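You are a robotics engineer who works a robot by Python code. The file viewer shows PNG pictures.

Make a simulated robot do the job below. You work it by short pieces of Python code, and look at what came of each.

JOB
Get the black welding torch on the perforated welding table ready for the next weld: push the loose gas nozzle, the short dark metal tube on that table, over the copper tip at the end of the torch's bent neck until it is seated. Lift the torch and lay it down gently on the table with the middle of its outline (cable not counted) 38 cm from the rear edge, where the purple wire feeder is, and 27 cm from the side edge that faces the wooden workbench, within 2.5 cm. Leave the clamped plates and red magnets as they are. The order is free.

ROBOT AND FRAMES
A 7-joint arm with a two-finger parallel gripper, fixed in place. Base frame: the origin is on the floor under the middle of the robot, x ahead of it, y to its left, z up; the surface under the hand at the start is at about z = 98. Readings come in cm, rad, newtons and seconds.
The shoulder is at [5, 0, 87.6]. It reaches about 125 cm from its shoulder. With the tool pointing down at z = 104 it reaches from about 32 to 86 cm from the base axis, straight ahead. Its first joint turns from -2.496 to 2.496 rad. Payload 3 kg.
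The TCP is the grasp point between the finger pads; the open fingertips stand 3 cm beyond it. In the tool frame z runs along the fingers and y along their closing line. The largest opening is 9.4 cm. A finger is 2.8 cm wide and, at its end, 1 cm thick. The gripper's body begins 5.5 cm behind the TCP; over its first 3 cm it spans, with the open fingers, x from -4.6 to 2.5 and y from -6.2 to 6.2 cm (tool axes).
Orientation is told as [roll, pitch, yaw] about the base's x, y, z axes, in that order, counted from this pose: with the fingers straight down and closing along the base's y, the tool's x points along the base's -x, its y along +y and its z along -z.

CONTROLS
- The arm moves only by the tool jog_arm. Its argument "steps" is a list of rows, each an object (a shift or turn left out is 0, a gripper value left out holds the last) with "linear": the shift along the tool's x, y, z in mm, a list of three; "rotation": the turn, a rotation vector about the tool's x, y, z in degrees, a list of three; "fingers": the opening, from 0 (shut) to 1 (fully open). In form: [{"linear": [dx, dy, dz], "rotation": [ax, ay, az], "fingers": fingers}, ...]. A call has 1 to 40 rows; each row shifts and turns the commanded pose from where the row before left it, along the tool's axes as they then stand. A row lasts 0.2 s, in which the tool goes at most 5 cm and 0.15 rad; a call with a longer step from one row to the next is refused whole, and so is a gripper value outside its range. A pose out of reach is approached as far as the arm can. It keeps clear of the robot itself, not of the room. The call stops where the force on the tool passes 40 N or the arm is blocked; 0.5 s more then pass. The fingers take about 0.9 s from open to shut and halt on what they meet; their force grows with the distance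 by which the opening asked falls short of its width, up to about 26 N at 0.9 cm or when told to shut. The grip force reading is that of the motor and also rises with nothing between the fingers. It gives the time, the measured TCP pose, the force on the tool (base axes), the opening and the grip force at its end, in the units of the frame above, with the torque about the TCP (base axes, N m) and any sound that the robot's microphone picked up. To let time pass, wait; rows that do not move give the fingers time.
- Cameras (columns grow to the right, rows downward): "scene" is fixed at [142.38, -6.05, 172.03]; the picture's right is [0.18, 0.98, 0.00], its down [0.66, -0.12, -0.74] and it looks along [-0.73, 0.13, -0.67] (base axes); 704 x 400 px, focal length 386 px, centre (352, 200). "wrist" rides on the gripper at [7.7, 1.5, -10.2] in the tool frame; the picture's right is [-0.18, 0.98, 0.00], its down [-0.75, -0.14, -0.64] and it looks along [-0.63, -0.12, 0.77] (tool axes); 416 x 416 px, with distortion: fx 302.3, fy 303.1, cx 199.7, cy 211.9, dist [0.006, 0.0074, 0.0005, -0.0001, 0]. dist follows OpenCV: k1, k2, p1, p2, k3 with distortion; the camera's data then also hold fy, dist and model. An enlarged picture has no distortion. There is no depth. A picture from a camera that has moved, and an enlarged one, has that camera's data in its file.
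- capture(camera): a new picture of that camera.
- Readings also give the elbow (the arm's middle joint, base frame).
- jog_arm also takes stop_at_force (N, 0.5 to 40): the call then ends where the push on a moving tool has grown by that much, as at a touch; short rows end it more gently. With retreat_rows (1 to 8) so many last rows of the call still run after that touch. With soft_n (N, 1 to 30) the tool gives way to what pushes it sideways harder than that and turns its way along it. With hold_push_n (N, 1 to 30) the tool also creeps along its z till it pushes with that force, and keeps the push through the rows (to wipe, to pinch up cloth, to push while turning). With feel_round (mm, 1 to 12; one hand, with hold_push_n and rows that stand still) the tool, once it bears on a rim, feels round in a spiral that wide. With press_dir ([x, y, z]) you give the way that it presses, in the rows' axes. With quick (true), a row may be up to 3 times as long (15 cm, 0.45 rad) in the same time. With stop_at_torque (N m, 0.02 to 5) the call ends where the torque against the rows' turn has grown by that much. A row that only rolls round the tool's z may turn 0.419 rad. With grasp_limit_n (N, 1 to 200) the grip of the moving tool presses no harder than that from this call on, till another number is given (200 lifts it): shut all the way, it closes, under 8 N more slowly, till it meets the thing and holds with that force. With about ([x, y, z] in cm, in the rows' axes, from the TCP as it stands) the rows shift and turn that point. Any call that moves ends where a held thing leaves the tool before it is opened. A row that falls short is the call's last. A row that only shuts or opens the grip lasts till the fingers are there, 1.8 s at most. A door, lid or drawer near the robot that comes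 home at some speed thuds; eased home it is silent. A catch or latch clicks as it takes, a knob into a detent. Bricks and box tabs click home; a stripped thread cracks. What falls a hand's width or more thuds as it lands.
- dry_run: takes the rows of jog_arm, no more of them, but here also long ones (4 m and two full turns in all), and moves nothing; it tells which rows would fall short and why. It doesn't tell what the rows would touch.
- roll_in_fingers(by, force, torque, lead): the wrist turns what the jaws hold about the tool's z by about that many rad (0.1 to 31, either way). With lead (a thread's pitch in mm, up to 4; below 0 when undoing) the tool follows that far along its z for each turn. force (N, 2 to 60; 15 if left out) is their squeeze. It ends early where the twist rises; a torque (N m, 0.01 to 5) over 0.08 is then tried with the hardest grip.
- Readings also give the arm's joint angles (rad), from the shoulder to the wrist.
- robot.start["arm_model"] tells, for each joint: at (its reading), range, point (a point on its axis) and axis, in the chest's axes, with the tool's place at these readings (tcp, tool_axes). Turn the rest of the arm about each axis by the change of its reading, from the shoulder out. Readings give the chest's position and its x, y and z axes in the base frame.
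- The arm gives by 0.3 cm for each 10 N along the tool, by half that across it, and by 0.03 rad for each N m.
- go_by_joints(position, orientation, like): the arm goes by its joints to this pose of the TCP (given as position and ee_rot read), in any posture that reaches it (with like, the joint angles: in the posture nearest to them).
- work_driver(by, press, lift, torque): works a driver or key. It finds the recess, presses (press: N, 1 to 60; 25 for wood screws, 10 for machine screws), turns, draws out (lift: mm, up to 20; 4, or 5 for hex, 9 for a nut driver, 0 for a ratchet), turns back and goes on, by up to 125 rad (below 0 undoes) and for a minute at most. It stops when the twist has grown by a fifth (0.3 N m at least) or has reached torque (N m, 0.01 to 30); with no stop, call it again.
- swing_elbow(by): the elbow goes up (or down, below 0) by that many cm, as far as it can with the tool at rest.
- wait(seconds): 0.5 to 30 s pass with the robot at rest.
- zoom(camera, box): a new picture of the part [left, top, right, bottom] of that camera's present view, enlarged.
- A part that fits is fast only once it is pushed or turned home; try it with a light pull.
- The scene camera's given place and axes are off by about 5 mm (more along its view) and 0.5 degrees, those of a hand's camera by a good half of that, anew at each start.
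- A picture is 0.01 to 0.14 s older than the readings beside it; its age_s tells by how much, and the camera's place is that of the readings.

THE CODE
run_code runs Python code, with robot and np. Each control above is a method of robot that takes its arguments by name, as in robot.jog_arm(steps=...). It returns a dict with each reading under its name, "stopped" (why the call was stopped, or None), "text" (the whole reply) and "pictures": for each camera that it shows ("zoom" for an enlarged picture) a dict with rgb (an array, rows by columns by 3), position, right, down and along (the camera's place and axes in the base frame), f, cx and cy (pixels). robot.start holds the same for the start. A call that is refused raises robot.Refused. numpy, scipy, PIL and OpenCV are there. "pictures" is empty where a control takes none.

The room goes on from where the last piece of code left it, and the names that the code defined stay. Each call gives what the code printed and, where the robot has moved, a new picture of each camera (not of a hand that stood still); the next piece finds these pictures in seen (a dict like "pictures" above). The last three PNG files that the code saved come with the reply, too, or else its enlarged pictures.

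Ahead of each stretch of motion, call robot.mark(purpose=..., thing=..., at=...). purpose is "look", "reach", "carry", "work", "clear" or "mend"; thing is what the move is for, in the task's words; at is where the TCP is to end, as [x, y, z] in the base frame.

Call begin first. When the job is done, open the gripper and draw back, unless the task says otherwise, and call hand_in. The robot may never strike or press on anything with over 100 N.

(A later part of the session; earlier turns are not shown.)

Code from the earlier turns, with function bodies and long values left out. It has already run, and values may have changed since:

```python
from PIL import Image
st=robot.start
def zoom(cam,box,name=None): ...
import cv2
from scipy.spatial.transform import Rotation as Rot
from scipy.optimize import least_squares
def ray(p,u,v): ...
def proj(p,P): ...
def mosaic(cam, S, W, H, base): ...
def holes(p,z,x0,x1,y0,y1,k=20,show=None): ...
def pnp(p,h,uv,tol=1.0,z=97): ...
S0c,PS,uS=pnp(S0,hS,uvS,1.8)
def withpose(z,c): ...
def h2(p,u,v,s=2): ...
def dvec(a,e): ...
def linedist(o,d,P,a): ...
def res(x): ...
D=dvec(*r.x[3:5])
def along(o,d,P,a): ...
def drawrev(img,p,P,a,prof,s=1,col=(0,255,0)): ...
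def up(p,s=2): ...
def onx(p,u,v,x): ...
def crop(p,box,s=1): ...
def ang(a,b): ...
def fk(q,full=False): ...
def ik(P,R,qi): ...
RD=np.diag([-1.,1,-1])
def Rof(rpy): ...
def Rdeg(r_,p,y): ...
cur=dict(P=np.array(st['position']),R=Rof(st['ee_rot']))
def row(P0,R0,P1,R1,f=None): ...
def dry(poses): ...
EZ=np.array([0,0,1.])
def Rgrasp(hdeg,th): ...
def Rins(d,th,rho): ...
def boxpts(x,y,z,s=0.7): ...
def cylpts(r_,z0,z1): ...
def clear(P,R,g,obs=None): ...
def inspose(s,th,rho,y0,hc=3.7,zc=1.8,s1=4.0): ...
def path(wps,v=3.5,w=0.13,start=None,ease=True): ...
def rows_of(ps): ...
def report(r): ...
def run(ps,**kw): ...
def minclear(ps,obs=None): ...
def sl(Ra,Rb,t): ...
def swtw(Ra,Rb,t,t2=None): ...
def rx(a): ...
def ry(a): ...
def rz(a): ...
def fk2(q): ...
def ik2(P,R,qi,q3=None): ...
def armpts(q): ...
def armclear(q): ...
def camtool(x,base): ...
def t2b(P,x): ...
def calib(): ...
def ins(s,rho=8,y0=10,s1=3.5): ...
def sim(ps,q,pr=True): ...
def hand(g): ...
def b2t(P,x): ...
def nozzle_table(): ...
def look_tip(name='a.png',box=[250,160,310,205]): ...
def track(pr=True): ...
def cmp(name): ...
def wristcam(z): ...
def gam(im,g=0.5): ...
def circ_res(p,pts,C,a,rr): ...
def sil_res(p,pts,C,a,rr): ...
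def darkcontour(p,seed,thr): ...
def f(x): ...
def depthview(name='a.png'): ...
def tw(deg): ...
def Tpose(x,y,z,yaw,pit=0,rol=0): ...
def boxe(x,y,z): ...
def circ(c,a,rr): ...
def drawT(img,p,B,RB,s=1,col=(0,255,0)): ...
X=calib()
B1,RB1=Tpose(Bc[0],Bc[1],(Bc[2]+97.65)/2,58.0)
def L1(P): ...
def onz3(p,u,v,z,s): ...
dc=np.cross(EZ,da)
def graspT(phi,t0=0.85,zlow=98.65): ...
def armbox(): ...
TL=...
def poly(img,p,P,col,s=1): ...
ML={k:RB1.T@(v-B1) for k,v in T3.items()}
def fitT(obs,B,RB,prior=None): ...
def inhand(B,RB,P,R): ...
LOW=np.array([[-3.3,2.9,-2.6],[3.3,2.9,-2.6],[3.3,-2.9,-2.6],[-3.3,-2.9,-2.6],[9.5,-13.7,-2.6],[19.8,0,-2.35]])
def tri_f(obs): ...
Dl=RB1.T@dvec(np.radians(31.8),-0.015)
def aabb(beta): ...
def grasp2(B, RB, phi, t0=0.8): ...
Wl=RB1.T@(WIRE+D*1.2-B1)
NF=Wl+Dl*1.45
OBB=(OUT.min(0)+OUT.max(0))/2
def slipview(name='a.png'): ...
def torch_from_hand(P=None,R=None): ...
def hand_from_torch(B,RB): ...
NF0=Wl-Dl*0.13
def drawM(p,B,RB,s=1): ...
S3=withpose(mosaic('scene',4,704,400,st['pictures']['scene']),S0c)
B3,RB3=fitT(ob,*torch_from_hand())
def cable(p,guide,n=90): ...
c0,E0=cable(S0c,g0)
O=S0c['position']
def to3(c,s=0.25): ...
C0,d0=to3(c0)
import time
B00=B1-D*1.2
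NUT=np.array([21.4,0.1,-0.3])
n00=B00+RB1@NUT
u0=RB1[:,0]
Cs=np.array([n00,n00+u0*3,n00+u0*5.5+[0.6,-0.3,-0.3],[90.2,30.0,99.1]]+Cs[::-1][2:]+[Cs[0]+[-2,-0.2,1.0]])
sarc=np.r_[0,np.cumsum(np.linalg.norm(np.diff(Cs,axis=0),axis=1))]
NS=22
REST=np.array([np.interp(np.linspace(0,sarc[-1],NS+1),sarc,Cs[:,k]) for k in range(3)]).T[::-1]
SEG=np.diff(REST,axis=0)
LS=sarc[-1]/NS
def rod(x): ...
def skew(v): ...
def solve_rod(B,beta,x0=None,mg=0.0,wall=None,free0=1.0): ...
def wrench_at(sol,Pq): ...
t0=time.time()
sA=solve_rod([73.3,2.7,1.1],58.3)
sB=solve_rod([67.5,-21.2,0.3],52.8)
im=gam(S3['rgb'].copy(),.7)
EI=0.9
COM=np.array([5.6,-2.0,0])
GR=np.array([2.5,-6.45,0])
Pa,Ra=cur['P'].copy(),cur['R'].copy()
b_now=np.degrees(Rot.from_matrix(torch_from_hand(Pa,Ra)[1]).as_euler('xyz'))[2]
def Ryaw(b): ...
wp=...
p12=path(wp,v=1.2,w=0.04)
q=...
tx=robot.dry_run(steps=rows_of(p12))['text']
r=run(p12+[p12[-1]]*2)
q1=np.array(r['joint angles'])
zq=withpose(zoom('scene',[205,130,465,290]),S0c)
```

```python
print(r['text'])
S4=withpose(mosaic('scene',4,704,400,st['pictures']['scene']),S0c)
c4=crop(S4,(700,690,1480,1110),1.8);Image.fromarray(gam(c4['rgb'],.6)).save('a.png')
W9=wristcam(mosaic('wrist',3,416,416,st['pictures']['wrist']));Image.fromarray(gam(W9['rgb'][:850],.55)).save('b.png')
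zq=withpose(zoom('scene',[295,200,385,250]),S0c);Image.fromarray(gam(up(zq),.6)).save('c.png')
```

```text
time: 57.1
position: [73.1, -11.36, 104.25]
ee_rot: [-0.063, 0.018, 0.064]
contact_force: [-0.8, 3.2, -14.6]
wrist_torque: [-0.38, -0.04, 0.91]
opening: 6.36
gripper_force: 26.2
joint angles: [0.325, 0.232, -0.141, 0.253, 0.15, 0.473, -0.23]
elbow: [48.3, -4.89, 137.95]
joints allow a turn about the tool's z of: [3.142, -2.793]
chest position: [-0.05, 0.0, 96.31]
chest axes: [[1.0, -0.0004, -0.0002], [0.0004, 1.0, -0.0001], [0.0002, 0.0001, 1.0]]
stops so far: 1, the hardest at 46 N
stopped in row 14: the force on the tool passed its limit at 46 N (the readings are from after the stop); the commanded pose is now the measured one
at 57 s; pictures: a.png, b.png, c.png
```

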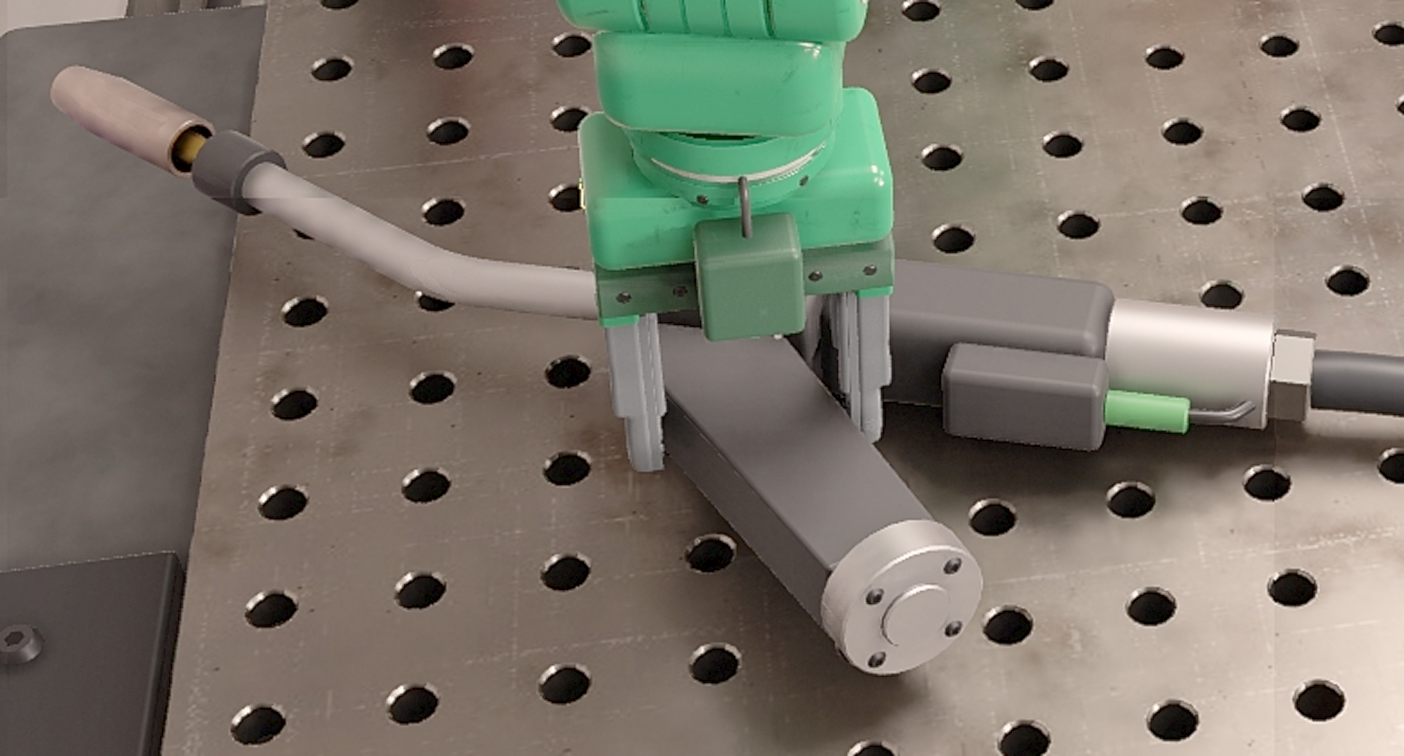

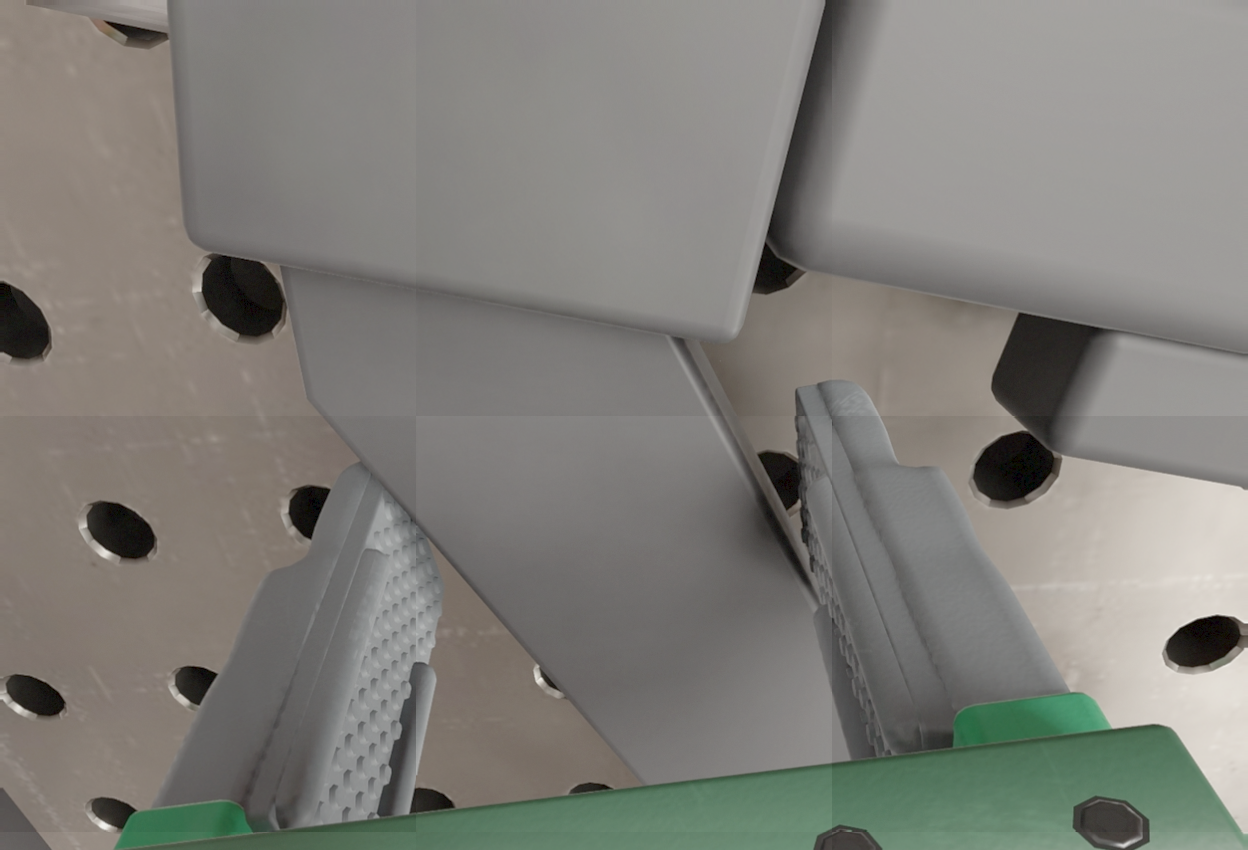

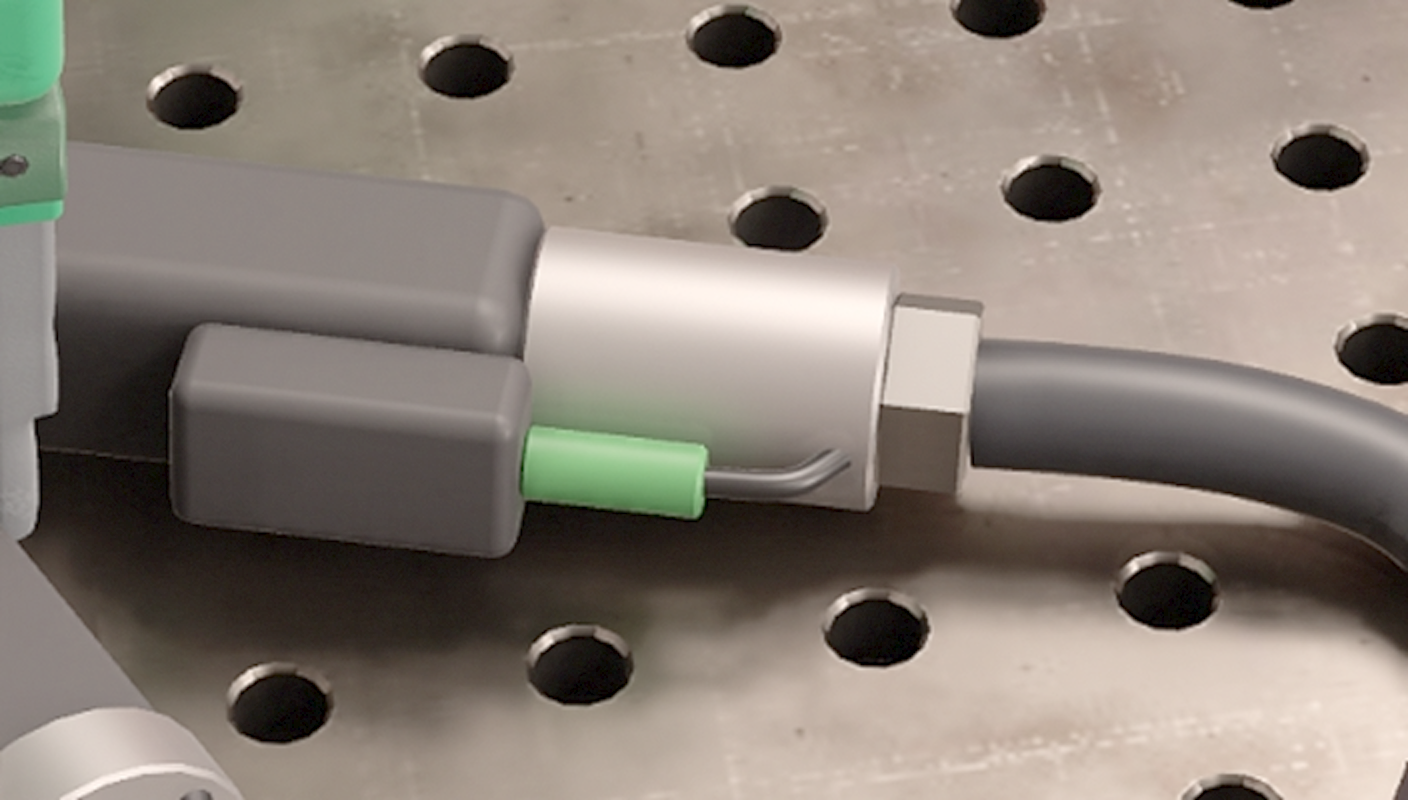

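```python
ob=[(k,ray(c4,*uv),1) for k,uv in dict(h1=(875,596),h2=(953,566),h3=(954,629),h4=(877,660),green=(1188,414),sb1=(960,345),sb2=(949,378),sb3=(1094,388)).items()]
ob+=[('nfront',ray(c4,72,90),0.5),('colr',ray(c4,259,182),0.7)]
ob+=[(k,ray(W9,*uv),1) for k,uv in dict(blk4=(196,243),blk3=(736,336),sb2=(1060,446),arm5=(311,400)).items()]
B4,RB4=fitT(ob,B3+[0,10,0],rz(0.35)@RB3)
hb=inhand(B4,RB4,cur['Pm'],cur['Rm']);print('TCP in torch frame',-hb[1].T@hb[0])
print('low',(B4+LOW@RB4.T)-[0,0,97.6],'tip',B4+RB4@NF0)
for B_,b in [(B4[:2],73),(B4[:2],78),(B4[:2]+[0,5],73),(B4[:2]+[-3,7],70)]:
    s=solve_rod(B_,b);Fn,M=wrench_at(s,np.r_[B_,100.2]+rz(np.radians(b))@GR);print(B_,b,EI*Fn,EI*M,s[4])
```

```text
fit [ 66.675 -11.893 100.441] [-6.734  1.255 72.489] maxres 0.2
TCP in torch frame [ 2.402 -6.632  2.879]
low [[ 63.208 -14.326  -0.009]
 [ 65.193  -8.033  -0.153]
 [ 70.69   -9.752   0.527]
 [ 68.705 -16.045   0.671]
 [ 82.792  -7.041   1.657]
 [ 72.879   6.853   0.074]] tip [ 48.868 -37.918 100.592]
[ 66.675 -11.893] 73 [-0.127  3.736 -0.328] [0.027 0.003 0.712] [72.836  8.601 99.941]
[ 66.675 -11.893] 78 [-0.262  2.924 -0.302] [0.011 0.006 0.414] [71.027  9.06  99.941]
[66.675 -6.893] 73 [-0.043  2.195 -0.242] [0.005 0.006 0.332] [72.836 13.601 99.941]
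[63.675 -4.893] 70 [ 0.242  2.019 -0.147] [ 0.018 -0.003  0.402] [70.901 15.25  99.941]
at 57 s; pictures: none, as the robot has not moved
```

```python
Hb,HR=inhand(B4,RB4,cur['Pm'],cur['Rm'])
cl_=np.array([3.3,2.9,-2.6]);RB5=rz(np.radians(75.5));B5=B4+RB4@cl_-RB5@cl_;B5[2]=B1[2]+0.02
Ph,Rh=hand_from_torch(B5,RB5);print(Ph,np.degrees(Rot.from_matrix(Rh@RD).as_euler('xyz')))
Pn,Rn,Pl,Rl=grasp2(B5,RB5,0,t0=0.85)
robot.mark(purpose='mend',thing='welding torch',at=[float(x) for x in Pn])
cur['f']=0.0
ps=path([(Ph-EZ*0.08,Rh,0.0)],v=0.3,w=0.03)
r=run(ps+[ps[-1]])
print('torch by hand',torch_from_hand()[0])
if not r['stopped'] and r['contact_force'][2]>-9:
    r=run([(cur['P'],cur['R'],0.75)])
q1=np.array(r['joint angles'])
W9=wristcam(mosaic('wrist',3,416,416,st['pictures']['wrist']));Image.fromarray(drawM(W9,B5,RB5)[:850]).save('b.png')
zq=withpose(zoom('scene',[175,170,375,280]),S0c);Image.fromarray(drawM(zq,B5,RB5,2)).save('c.png')
```

```text
[ 73.915 -11.241 103.366] [0.001 6.858 6.853]
{'stopped': None, 'time': 59.3, 'position': [74.01, -11.35, 103.88], 'ee_rot': [0.002, 0.126, 0.099], 'contact_force': [-2.3, 1.3, -11.4], 'wrist_torque': [-0.5, 0.1, 0.64], 'opening': 6.32, 'gripper_force': 26.3, 'joint angles': [0.33, 0.274, -0.126, 0.195, 0.141, 0.55, -0.253]}
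{"joints allow a turn about the tool's z of": [3.142, -2.618], 'stops so far': '1, the hardest at 46 N'}
err [ 0.095 -0.109  0.594] [ 0.072  0.371 -1.194]
torch by hand [ 67.238 -11.913 100.82 ]
at 59 s; pictures: scene, wrist, b.png, c.png
```

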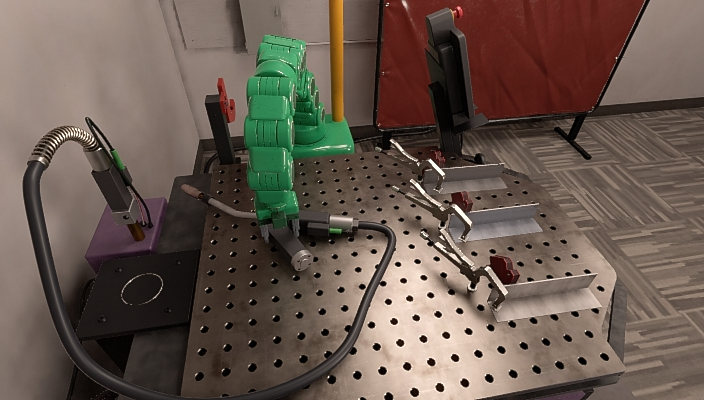

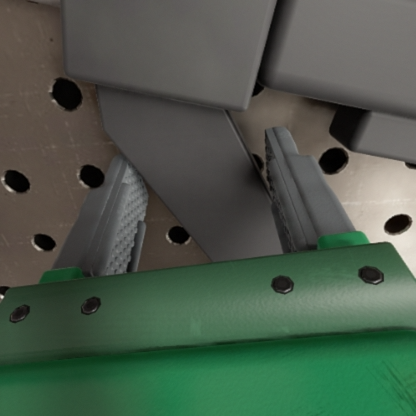

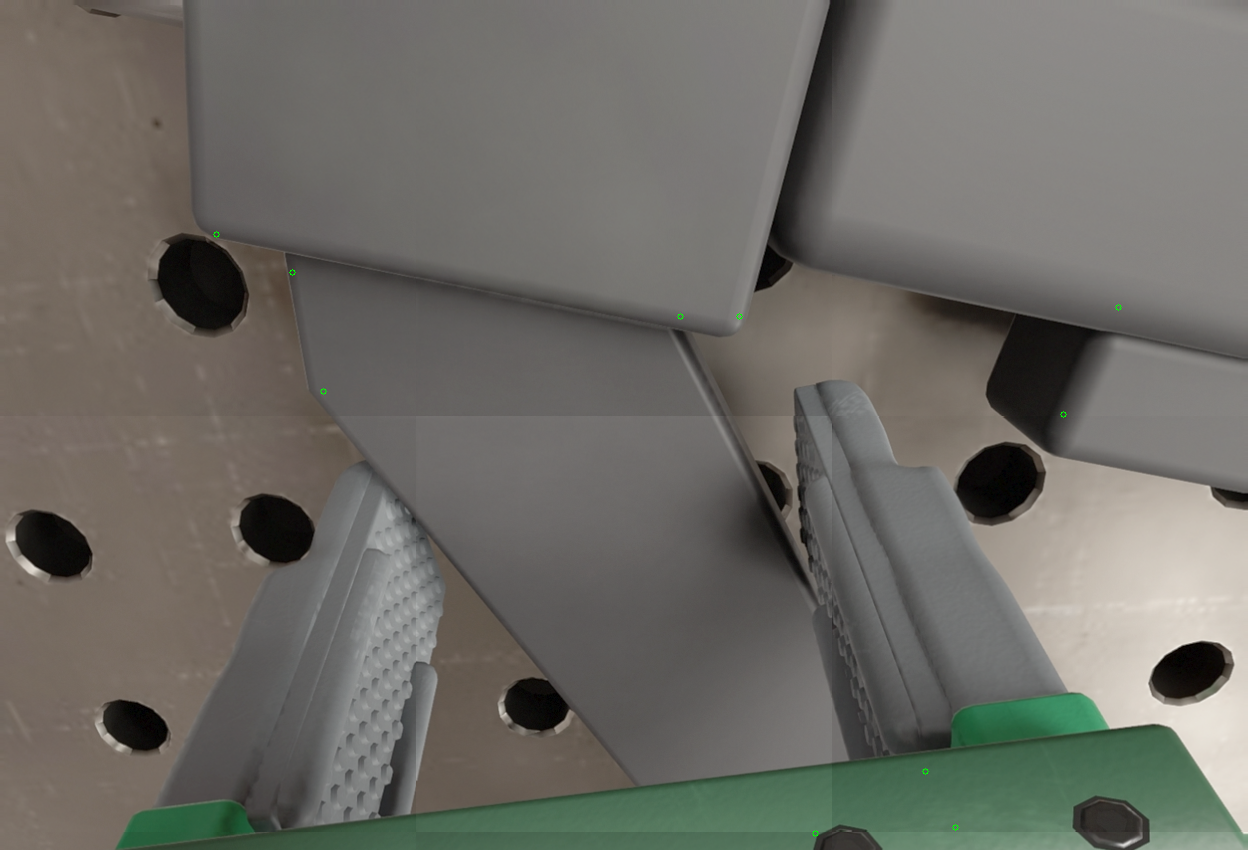

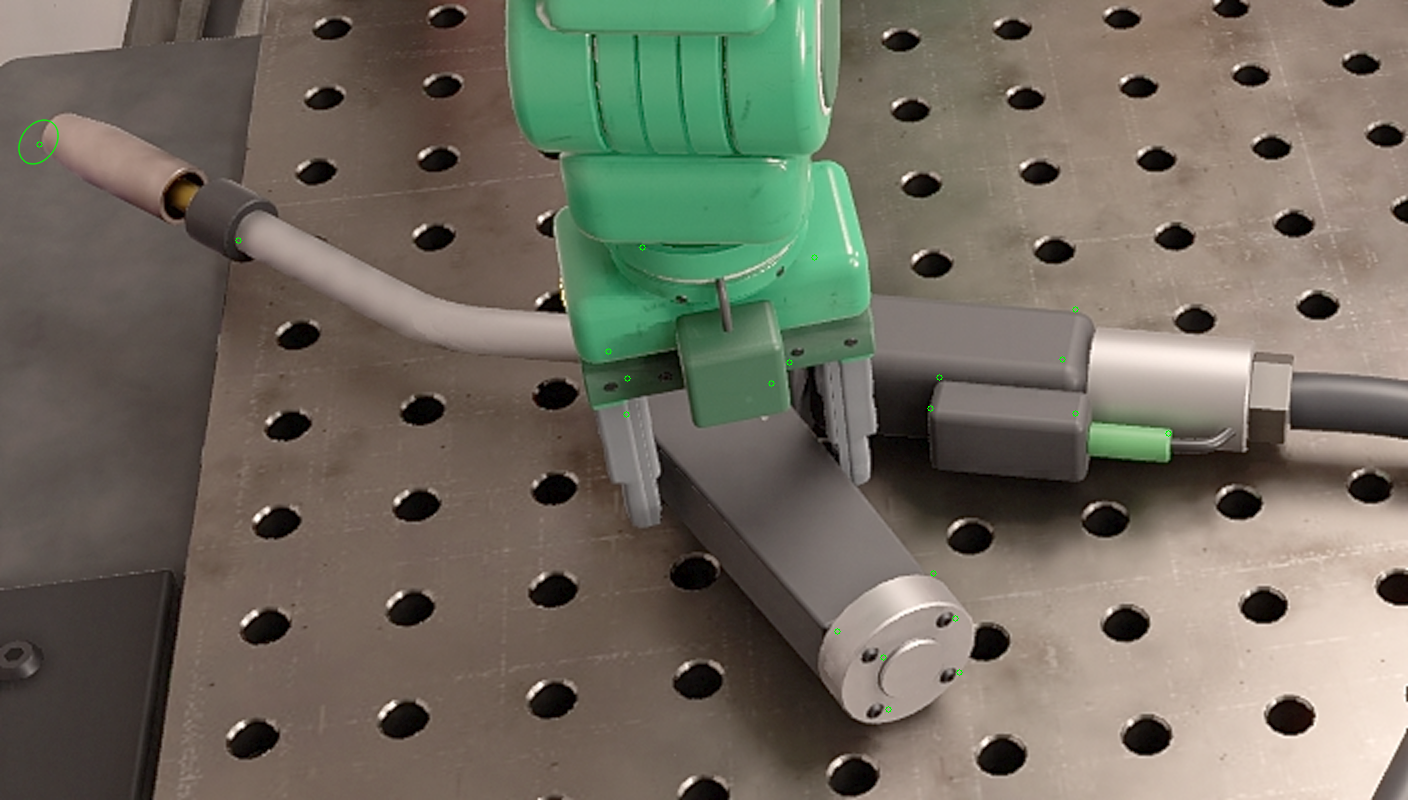

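```python
ps=path([(cur['P']-EZ*0.72,rz(np.radians(1.0))@cur['R'],0.0)],v=0.25,w=0.03)
r=run(ps+[ps[-1]])
if not r['stopped'] and r['contact_force'][2]>-7:
    r=run([(cur['P'],cur['R'],0.76)]*2)
q1=np.array(r['joint angles'])
W9=wristcam(mosaic('wrist',3,416,416,st['pictures']['wrist']));Image.fromarray(drawM(W9,B5,RB5)[:850]).save('b.png')
zq=withpose(zoom('scene',[175,170,375,280]),S0c);Image.fromarray(drawM(zq,B5,RB5,2)).save('c.png')
```

```text
{'stopped': None, 'time': 60.6, 'position': [74.17, -11.29, 103.54], 'ee_rot': [0.008, 0.116, 0.112], 'contact_force': [3.2, 0.7, 1.8], 'wrist_torque': [-0.38, 0.06, 0.4], 'opening': 6.22, 'gripper_force': 25.8, 'joint angles': [0.328, 0.271, -0.122, 0.201, 0.145, 0.541, -0.269]}
{"joints allow a turn about the tool's z of": [3.142, -2.618], 'stops so far': '1, the hardest at 46 N'}
err [ 0.255 -0.049  0.974] [ 0.477 -0.154 -1.489]
{'stopped': None, 'time': 62.3, 'position': [74.11, -11.16, 103.76], 'ee_rot': [-0.002, 0.117, 0.128], 'contact_force': [0.0, -0.1, 0.0], 'wrist_torque': [-0.02, -0.02, -0.03], 'opening': 7.1, 'gripper_force': 0.0, 'joint angles': [0.328, 0.271, -0.127, 0.201, 0.14, 0.541, -0.281]}
{'mean force': [0.43, 0.57, -2.21], "joints allow a turn about the tool's z of": [3.142, -2.618], 'stops so far': '1, the hardest at 46 N'}
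err [0.195 0.081 1.194] [-0.094 -0.168 -0.505]
at 62 s; pictures: scene, wrist, b.png, c.png
```

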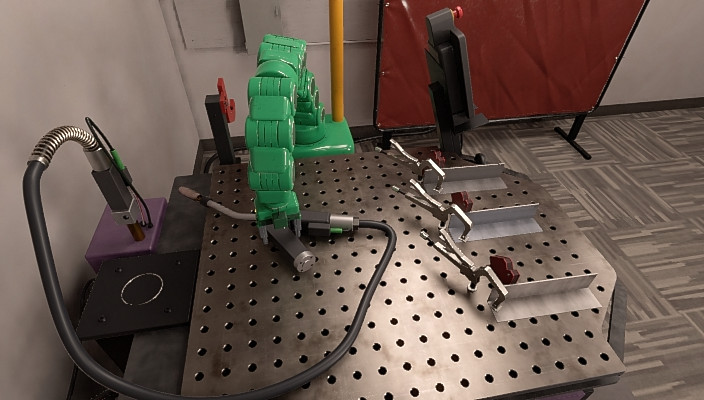

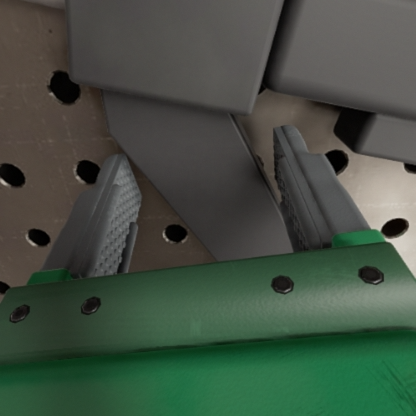

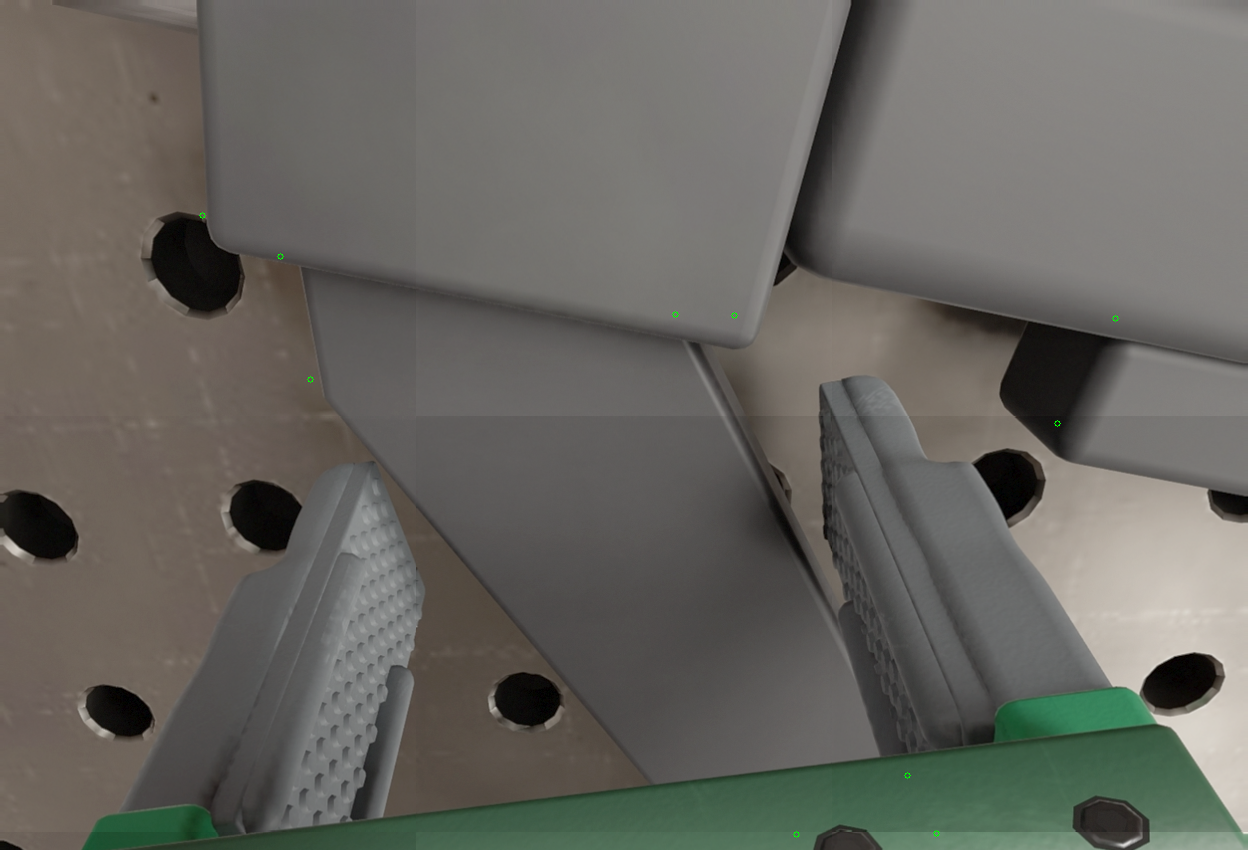

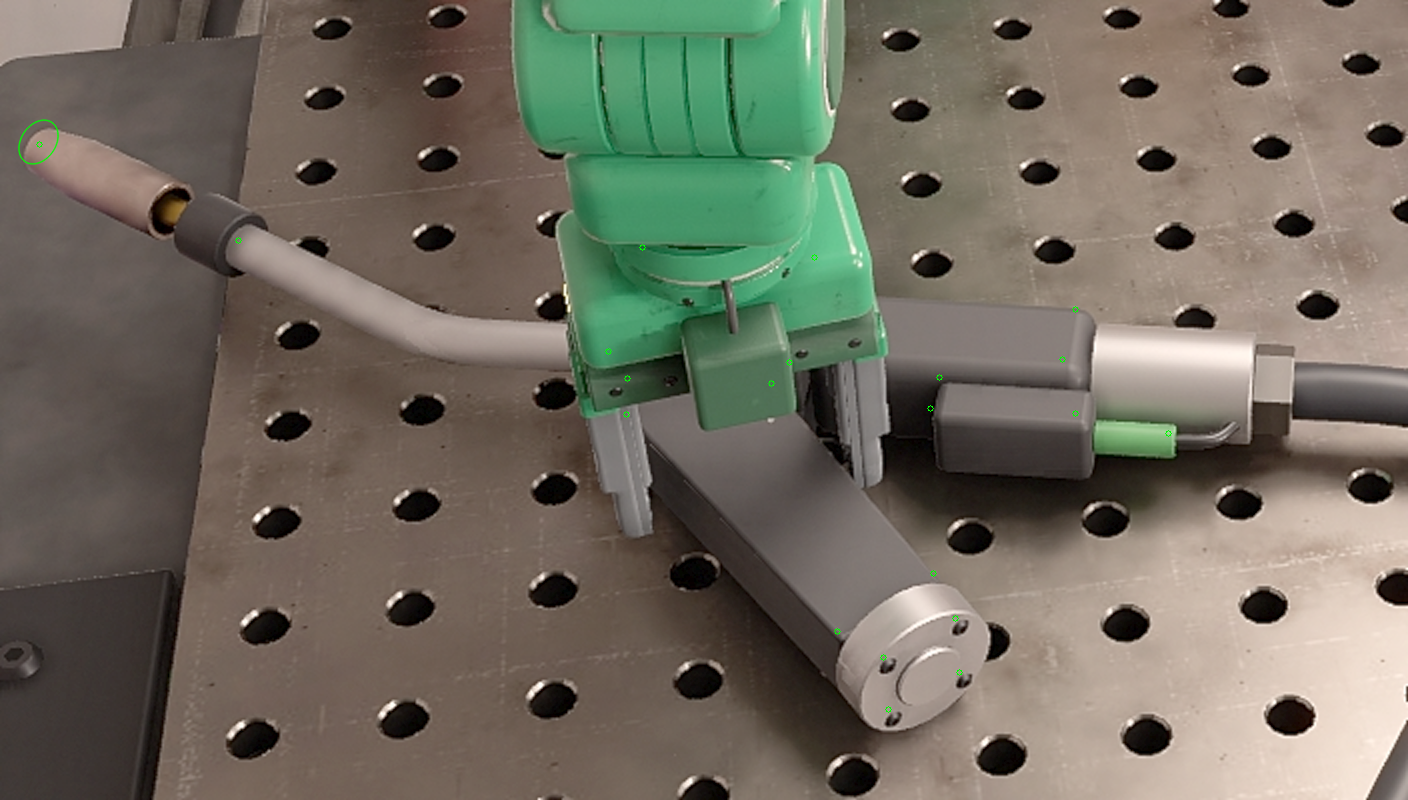

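```python
ob=[(k,h2(zq,*uv),1) for k,uv in dict(h1=(887,665),h2=(959,627),h3=(963,681),h4=(892,719),green=(1175,438),sb1=(947,383)).items()]
ob+=[('nfront',h2(zq,43,150),0.5),('colr',h2(zq,241,245),0.7)]
ob+=[(k,ray(W9,*uv),1) for k,uv in dict(blk4=(220,243),blk3=(750,342),sb2=(1064,455),arm5=(329,398)).items()]
B6,RB6=fitT(ob,B5,RB5)
b6=np.degrees(Rot.from_matrix(RB6).as_euler('xyz'))[2];B6f=np.r_[B6[:2],B1[2]];RB6f=rz(np.radians(b6))
Pn,Rn,Pl,Rl=grasp2(B6f,RB6f,0,t0=0.85)
TO={k:t2b(B6f+v@RB6f.T,X) for k,v in TL.items()}
cur.update(P=cur['Pm'],R=cur['Rm']);Pa,Ra=cur['P'],cur['R']
ps=path([((Pa+Pn)/2+RB6f@np.array([.1,-.1,0]),sl(Ra,Rn,.5),0.69),(Pn,Rn,0.62)],v=0.5,w=0.08)
print(minclear(ps,TO))
r=run(ps,stop_at_force=8)
print('at',RB6f.T@(b2t(cur['Pm'],X)-B6f),Pl)
if not r['stopped'] and np.linalg.norm(cur['Pm']-Pn)<0.2:
    r=run([(cur['P'],cur['R'],0.0)])
    Pgr,Rgr=cur['Pm'].copy(),cur['Rm'].copy()
q1=np.array(r['joint angles'])
```

```text
fit [ 67.531 -11.756 100.293] [ 0.415 -0.321 75.235] maxres 0.07
{'f-table': 2.3, 'f-block': 0.4, 'f-body': 0.4, 'f-arm': 0.5, 'f-neck': 5.7, 'body-table': 10.8, 'body-block': 5.3, 'body-body': 5.8, 'body-arm': 6.2, 'body-neck': 8.8, 'cam-table': 14.5, 'cam-block': 9.0, 'cam-body': 9.9, 'cam-arm': 10.4, 'cam-neck': 10.6, 'wrist-table': 17.3, 'wrist-block': 11.8, 'wrist-body': 12.3, 'wrist-arm': 12.7, 'wrist-neck': 14.0}
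{'stopped': None, 'time': 64.1, 'position': [74.01, -11.18, 102.28], 'ee_rot': [0.018, -0.01, 0.465], 'contact_force': [-0.8, -1.1, 0.1], 'wrist_torque': [-0.01, 0.02, 0.03], 'opening': 5.82, 'gripper_force': 0.0, 'joint angles': [0.291, 0.244, -0.093, 0.257, 0.162, 0.459, -0.665]}
{"joints allow a turn about the tool's z of": [3.665, -2.269], 'stops so far': '1, the hardest at 46 N'}
err [-0.047 -0.196 -0.638] [ 1.179 -0.035 -1.39 ]
at [ 2.233 -6.403  1.812] [ 2.434 -6.399  2.45 ]
at 64 s; pictures: scene, wrist
```

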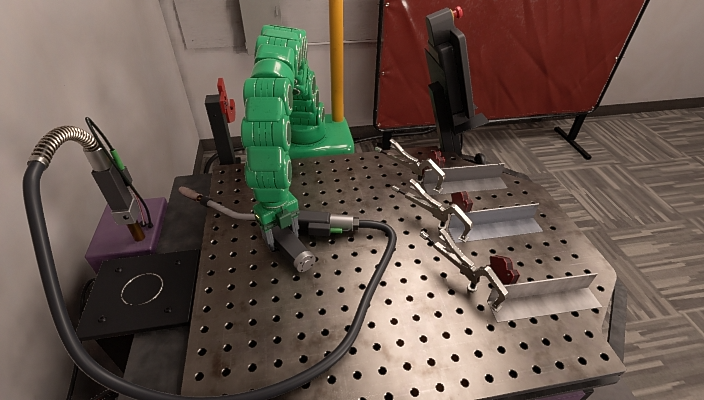

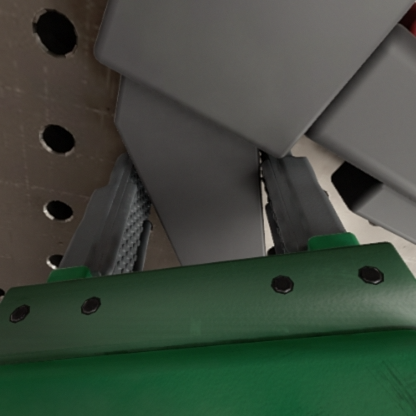

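```python
cur.update(P=cur['Pm'],R=cur['Rm'])
ps=path([(Pn+EZ*0.05,Rn,0.62)],v=0.5,w=0.05)
r=run(ps)
print('at',RB6f.T@(b2t(cur['Pm'],X)-B6f),Pl)
if not r['stopped'] and np.linalg.norm(cur['Pm']-Pn)<0.22:
    r=run([(cur['P'],cur['R'],0.0)])
    Pgr,Rgr=cur['Pm'].copy(),cur['Rm'].copy()
q1=np.array(r['joint angles'])
```

```text
{'stopped': None, 'time': 65.2, 'position': [74.08, -11.03, 102.81], 'ee_rot': [0.001, 0.004, 0.482], 'contact_force': [-0.7, 0.2, 0.6], 'wrist_torque': [-0.01, 0.02, -0.01], 'opening': 5.82, 'gripper_force': 0.0, 'joint angles': [0.293, 0.244, -0.103, 0.253, 0.152, 0.466, -0.665]}
{"joints allow a turn about the tool's z of": [3.665, -2.269], 'stops so far': '1, the hardest at 46 N'}
err [ 0.023 -0.046 -0.158] [-0.056  0.229 -0.421]
at [ 2.395 -6.433  2.342] [ 2.434 -6.399  2.45 ]
{'stopped': None, 'time': 66.4, 'position': [74.15, -10.85, 102.85], 'ee_rot': [-0.001, 0.002, 0.488], 'contact_force': [-1.1, 1.2, -0.4], 'wrist_torque': [-0.07, -0.09, -0.19], 'opening': 4.86, 'gripper_force': 26.2, 'joint angles': [0.291, 0.243, -0.103, 0.253, 0.152, 0.464, -0.67]}
{'mean force': [-0.26, 1.15, 0.0], "joints allow a turn about the tool's z of": [3.665, -2.269], 'stops so far': '1, the hardest at 46 N'}
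err [ 0.093  0.134 -0.118] [-0.104  0.074 -0.077]
at 66 s; pictures: scene, wrist
```

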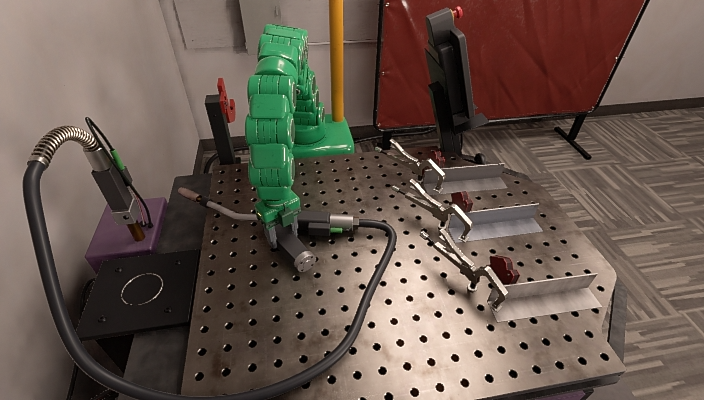

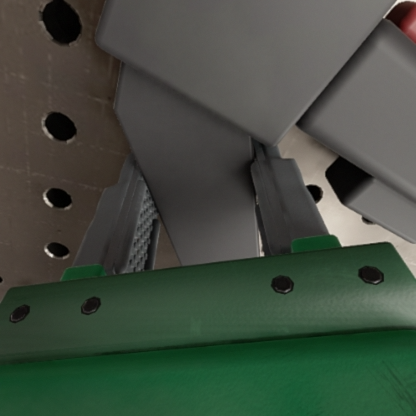

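```python
Wg=robot.capture(camera='wrist')['pictures']['wrist']
B7=B6f+RB6f@(RB1.T@dc)*0.05
Hb,HR=inhand(B7,RB6f,Pgr,Rgr)
K0=np.array([34,-25.52]);BP=65.5;QP=rz(np.radians(BP));dP=QP@Dl;dP[2]=0;dP/=np.linalg.norm(dP);nP=np.cross(EZ,dP)
Bpre=np.r_[K0,0]+dP*3.5-QP@np.r_[NF0[:2],0];Bpre[2]=B1[2]+1.1
tw_=[(B7+[0,0.2,0.8],b6),(B7+[-0.5,2.5,1.7],b6-1.5),(np.array([63.5,-4.3,B1[2]+1.8]),68.8),(Bpre,BP)]
for B_,b in tw_:
    s=solve_rod(B_[:2],b);Fn,M=wrench_at(s,np.r_[B_[:2],100.2]+rz(np.radians(b))@GR);print(B_,round(b,1),EI*Fn,(EI*M)[2].round(2),'nut',s[4][:2],'tip',B_+rz(np.radians(b))@NF0)
cur.update(P=cur['Pm'],R=cur['Rm'])
p13=path([hand_from_torch(B_,rz(np.radians(b)))+(0.0,) for B_,b in tw_],v=1.0,w=0.03)
robot.mark(purpose='carry',thing='welding torch',at=[float(x) for x in p13[-1][0]])
r=run(p13+[p13[-1]]*2);q1=np.array(r['joint angles'])
slipview('b.png')
Bk,RBk=torch_from_hand();print(Bk,np.degrees(Rot.from_matrix(RBk).as_euler('xyz')),Bk+RBk@NF0)
zq=withpose(zoom('scene',[205,130,465,290]),S0c);Image.fromarray(drawM(zq,Bk,RBk,2)).save('a.png')
zr=withpose(zoom('scene',[212,135,272,185]),S0c);Image.fromarray(drawM(zr,Bk,RBk,2)).save('c.png')
```

```text
[ 67.507 -11.512 101.041] 75.2 [-0.228  3.276 -0.317] 0.53 nut [72.864  9.207] tip [ 50.972 -38.357 101.609]
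[ 67.007  -9.212 101.941] 73.7 [-0.12   2.817 -0.295] 0.46 nut [72.905 11.36 ] tip [ 49.775 -35.615 102.509]
[ 63.5    -4.3   102.041] 68.8 [ 0.289  2.042 -0.138] 0.43 nut [71.146 15.688] tip [ 44.06  -29.123 102.609]
[ 57.545   0.359 101.341] 65.5 [0.863 0.846 0.161] 0.29 nut [66.329 19.874] tip [ 36.708 -23.303 101.909]
{'stopped': None, 'time': 70.7, 'position': [64.24, 0.01, 103.99], 'ee_rot': [-0.028, 0.0, 0.31], 'contact_force': [1.8, -1.2, -16.8], 'wrist_torque': [-0.81, -0.45, -0.21], 'opening': 4.89, 'gripper_force': 26.1, 'joint angles': [0.148, 0.145, -0.155, 0.377, 0.272, 0.394, -0.426]}
{'mean force': [1.43, -0.31, -17.41], "joints allow a turn about the tool's z of": [3.665, -2.967], 'stops so far': '1, the hardest at 46 N'}
err [ 0.026 -0.017  0.04 ] [-1.436 -0.587 -0.462]
[ 57.599   0.337 101.301] [-1.133  1.06  65.028] [ 36.565 -23.137 102.246]
at 71 s; pictures: scene, wrist, b.png, a.png, c.png
```

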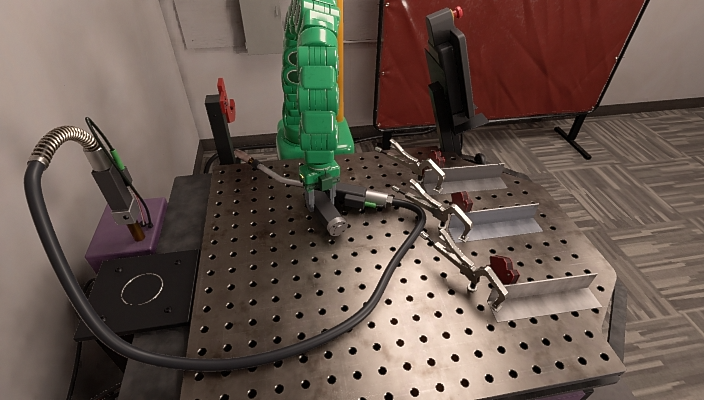

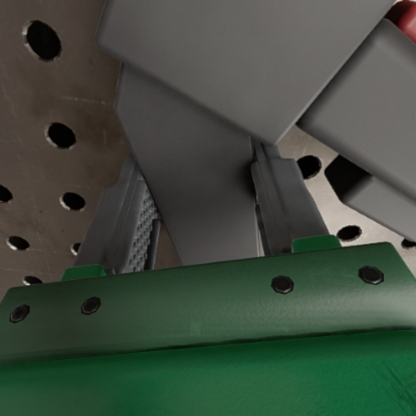

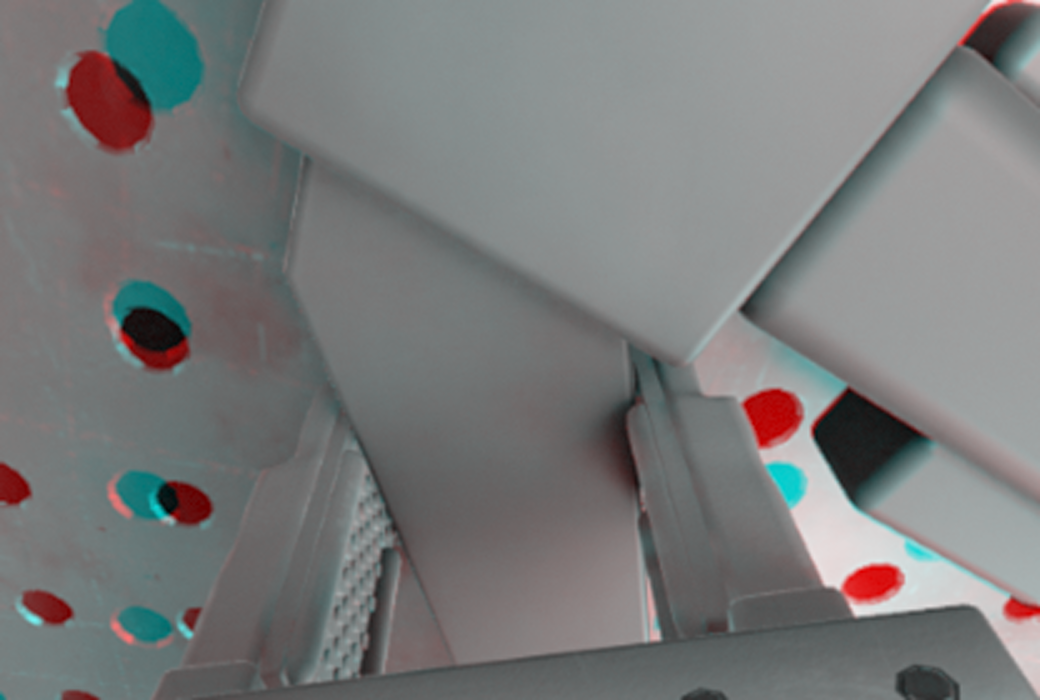

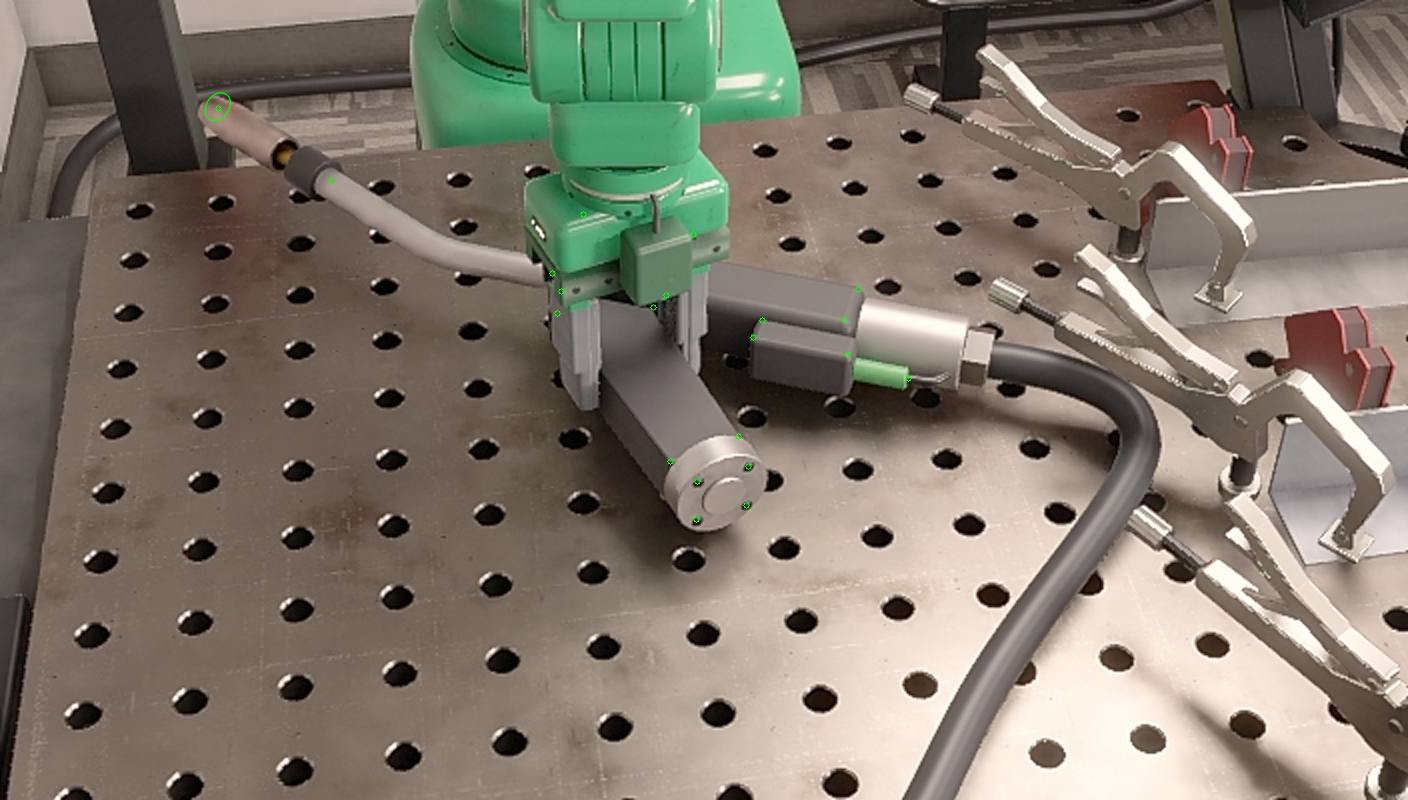

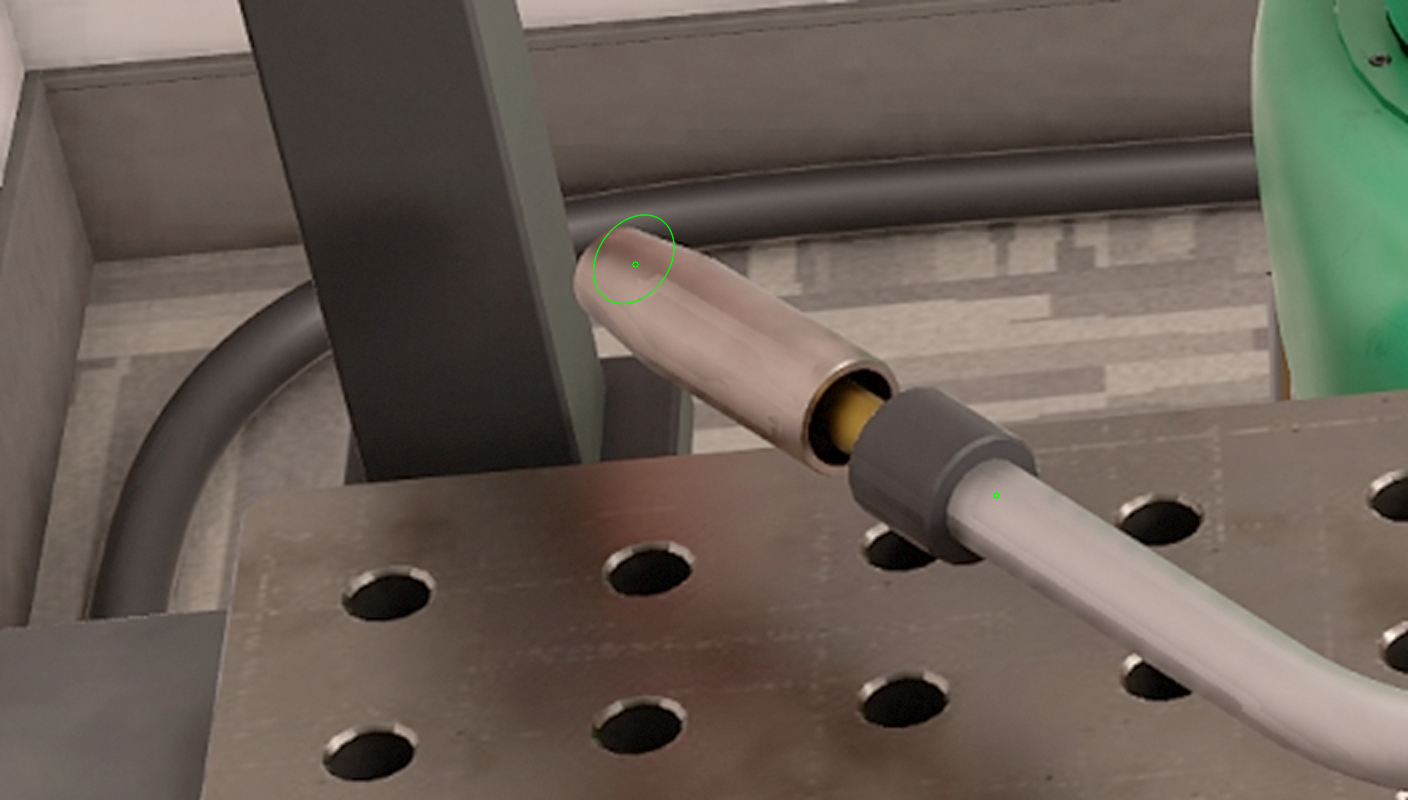

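```python
zc_=withpose(zoom('scene',[375,185,465,255]),S0c);Image.fromarray(gam(up(zc_),.7)).save('a.png')
ML['NF0']=NF0.copy();ML['COL']=Wl+Dl*10.9
ob=[(k,h2(zq,*uv),1) for k,uv in dict(h1=(698,484),h2=(748,468),h3=(747,506),h4=(697,522),green=(908,379)).items()]
ob+=[('NF0',h2(zr,615,271),1),('COL',h2(zr,988,496),1)]
B8,RB8=fitT(ob,Bk,RBk,prior=np.array([.5,.5,2,20,20,3]))
Hb,HR=inhand(B8,RB8,cur['Pm'],cur['Rm'])
n=B8+RB8@NF0;d8=RB8@Dl;print('front',n,d8)
dP=d8*[1,1,0];dP/=np.linalg.norm(dP);nP=np.cross(EZ,dP)
edge=[onx(dict(zr),(u+.5)/2-.5,(v+.5)/2-.5,34) for u,v in[(468,10),(577,460)]];print(edge)
K=np.r_[34,np.mean([e[1] for e in edge]),n[2]];print('corner along',(n-K)@dP,'lateral',(K-n)@nP)
Pa,Ra=cur['P'].copy(),cur['R'].copy();lat=(K-n)@nP
robot.mark(purpose='work',thing='gas nozzle',at=[float(x) for x in Pa-dP*5+nP*lat])
ss=np.arange(0.15,5.0,0.15)
ps=[(Pa-dP*s+nP*lat*min(1,s/1.2),Ra,0.0) for s in ss]
r=run(ps,stop_at_force=3.5);q1=np.array(r['joint angles'])
Bk,RBk=torch_from_hand();n=Bk+RBk@NF0;print('front',n,'rel K',(n-K)@dP,(n-K)@nP)
zr=withpose(zoom('scene',[212,135,272,185]),S0c);Image.fromarray(drawM(zr,Bk,RBk,2)).save('c.png')
```

```text
fit [ 57.746   0.243 101.294] [-1.072  1.099 65.409] maxres 0.1
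front [ 36.869 -23.37  102.268] [ 0.775  0.632 -0.024]
[array([ 34.   , -25.601, 106.655]), array([ 34.   , -25.561,  95.729])]
corner along 3.620569478872898 lateral 0.09957973683995257
{'stopped': "stopped in row 30: the force on the tool changed by as much as was asked; the commanded pose now lies on the row's line, as far along as the tool got", 'time': 77.1, 'position': [60.9, -2.41, 104.02], 'ee_rot': [-0.042, -0.01, 0.319], 'contact_force': [2.4, 2.3, -17.6], 'wrist_torque': [-0.69, -0.46, 0.05], 'opening': 4.89, 'gripper_force': 25.8, 'joint angles': [0.154, 0.119, -0.136, 0.414, 0.246, 0.368, -0.482]}
{"joints allow a turn about the tool's z of": [3.84, -2.967], 'stops so far': '1, the hardest at 46 N', 'stopped in row 30': "the force on the tool changed by as much as was asked; the commanded pose now lies on the row's line, as far along as the tool got"}
err [0.586 0.614 0.07 ] [-2.016 -1.389  0.043]
front [ 33.758 -26.049 102.158] rel K -0.48337070463537246 -0.20921613429578215
at 77 s; pictures: scene, wrist, a.png, c.png
```

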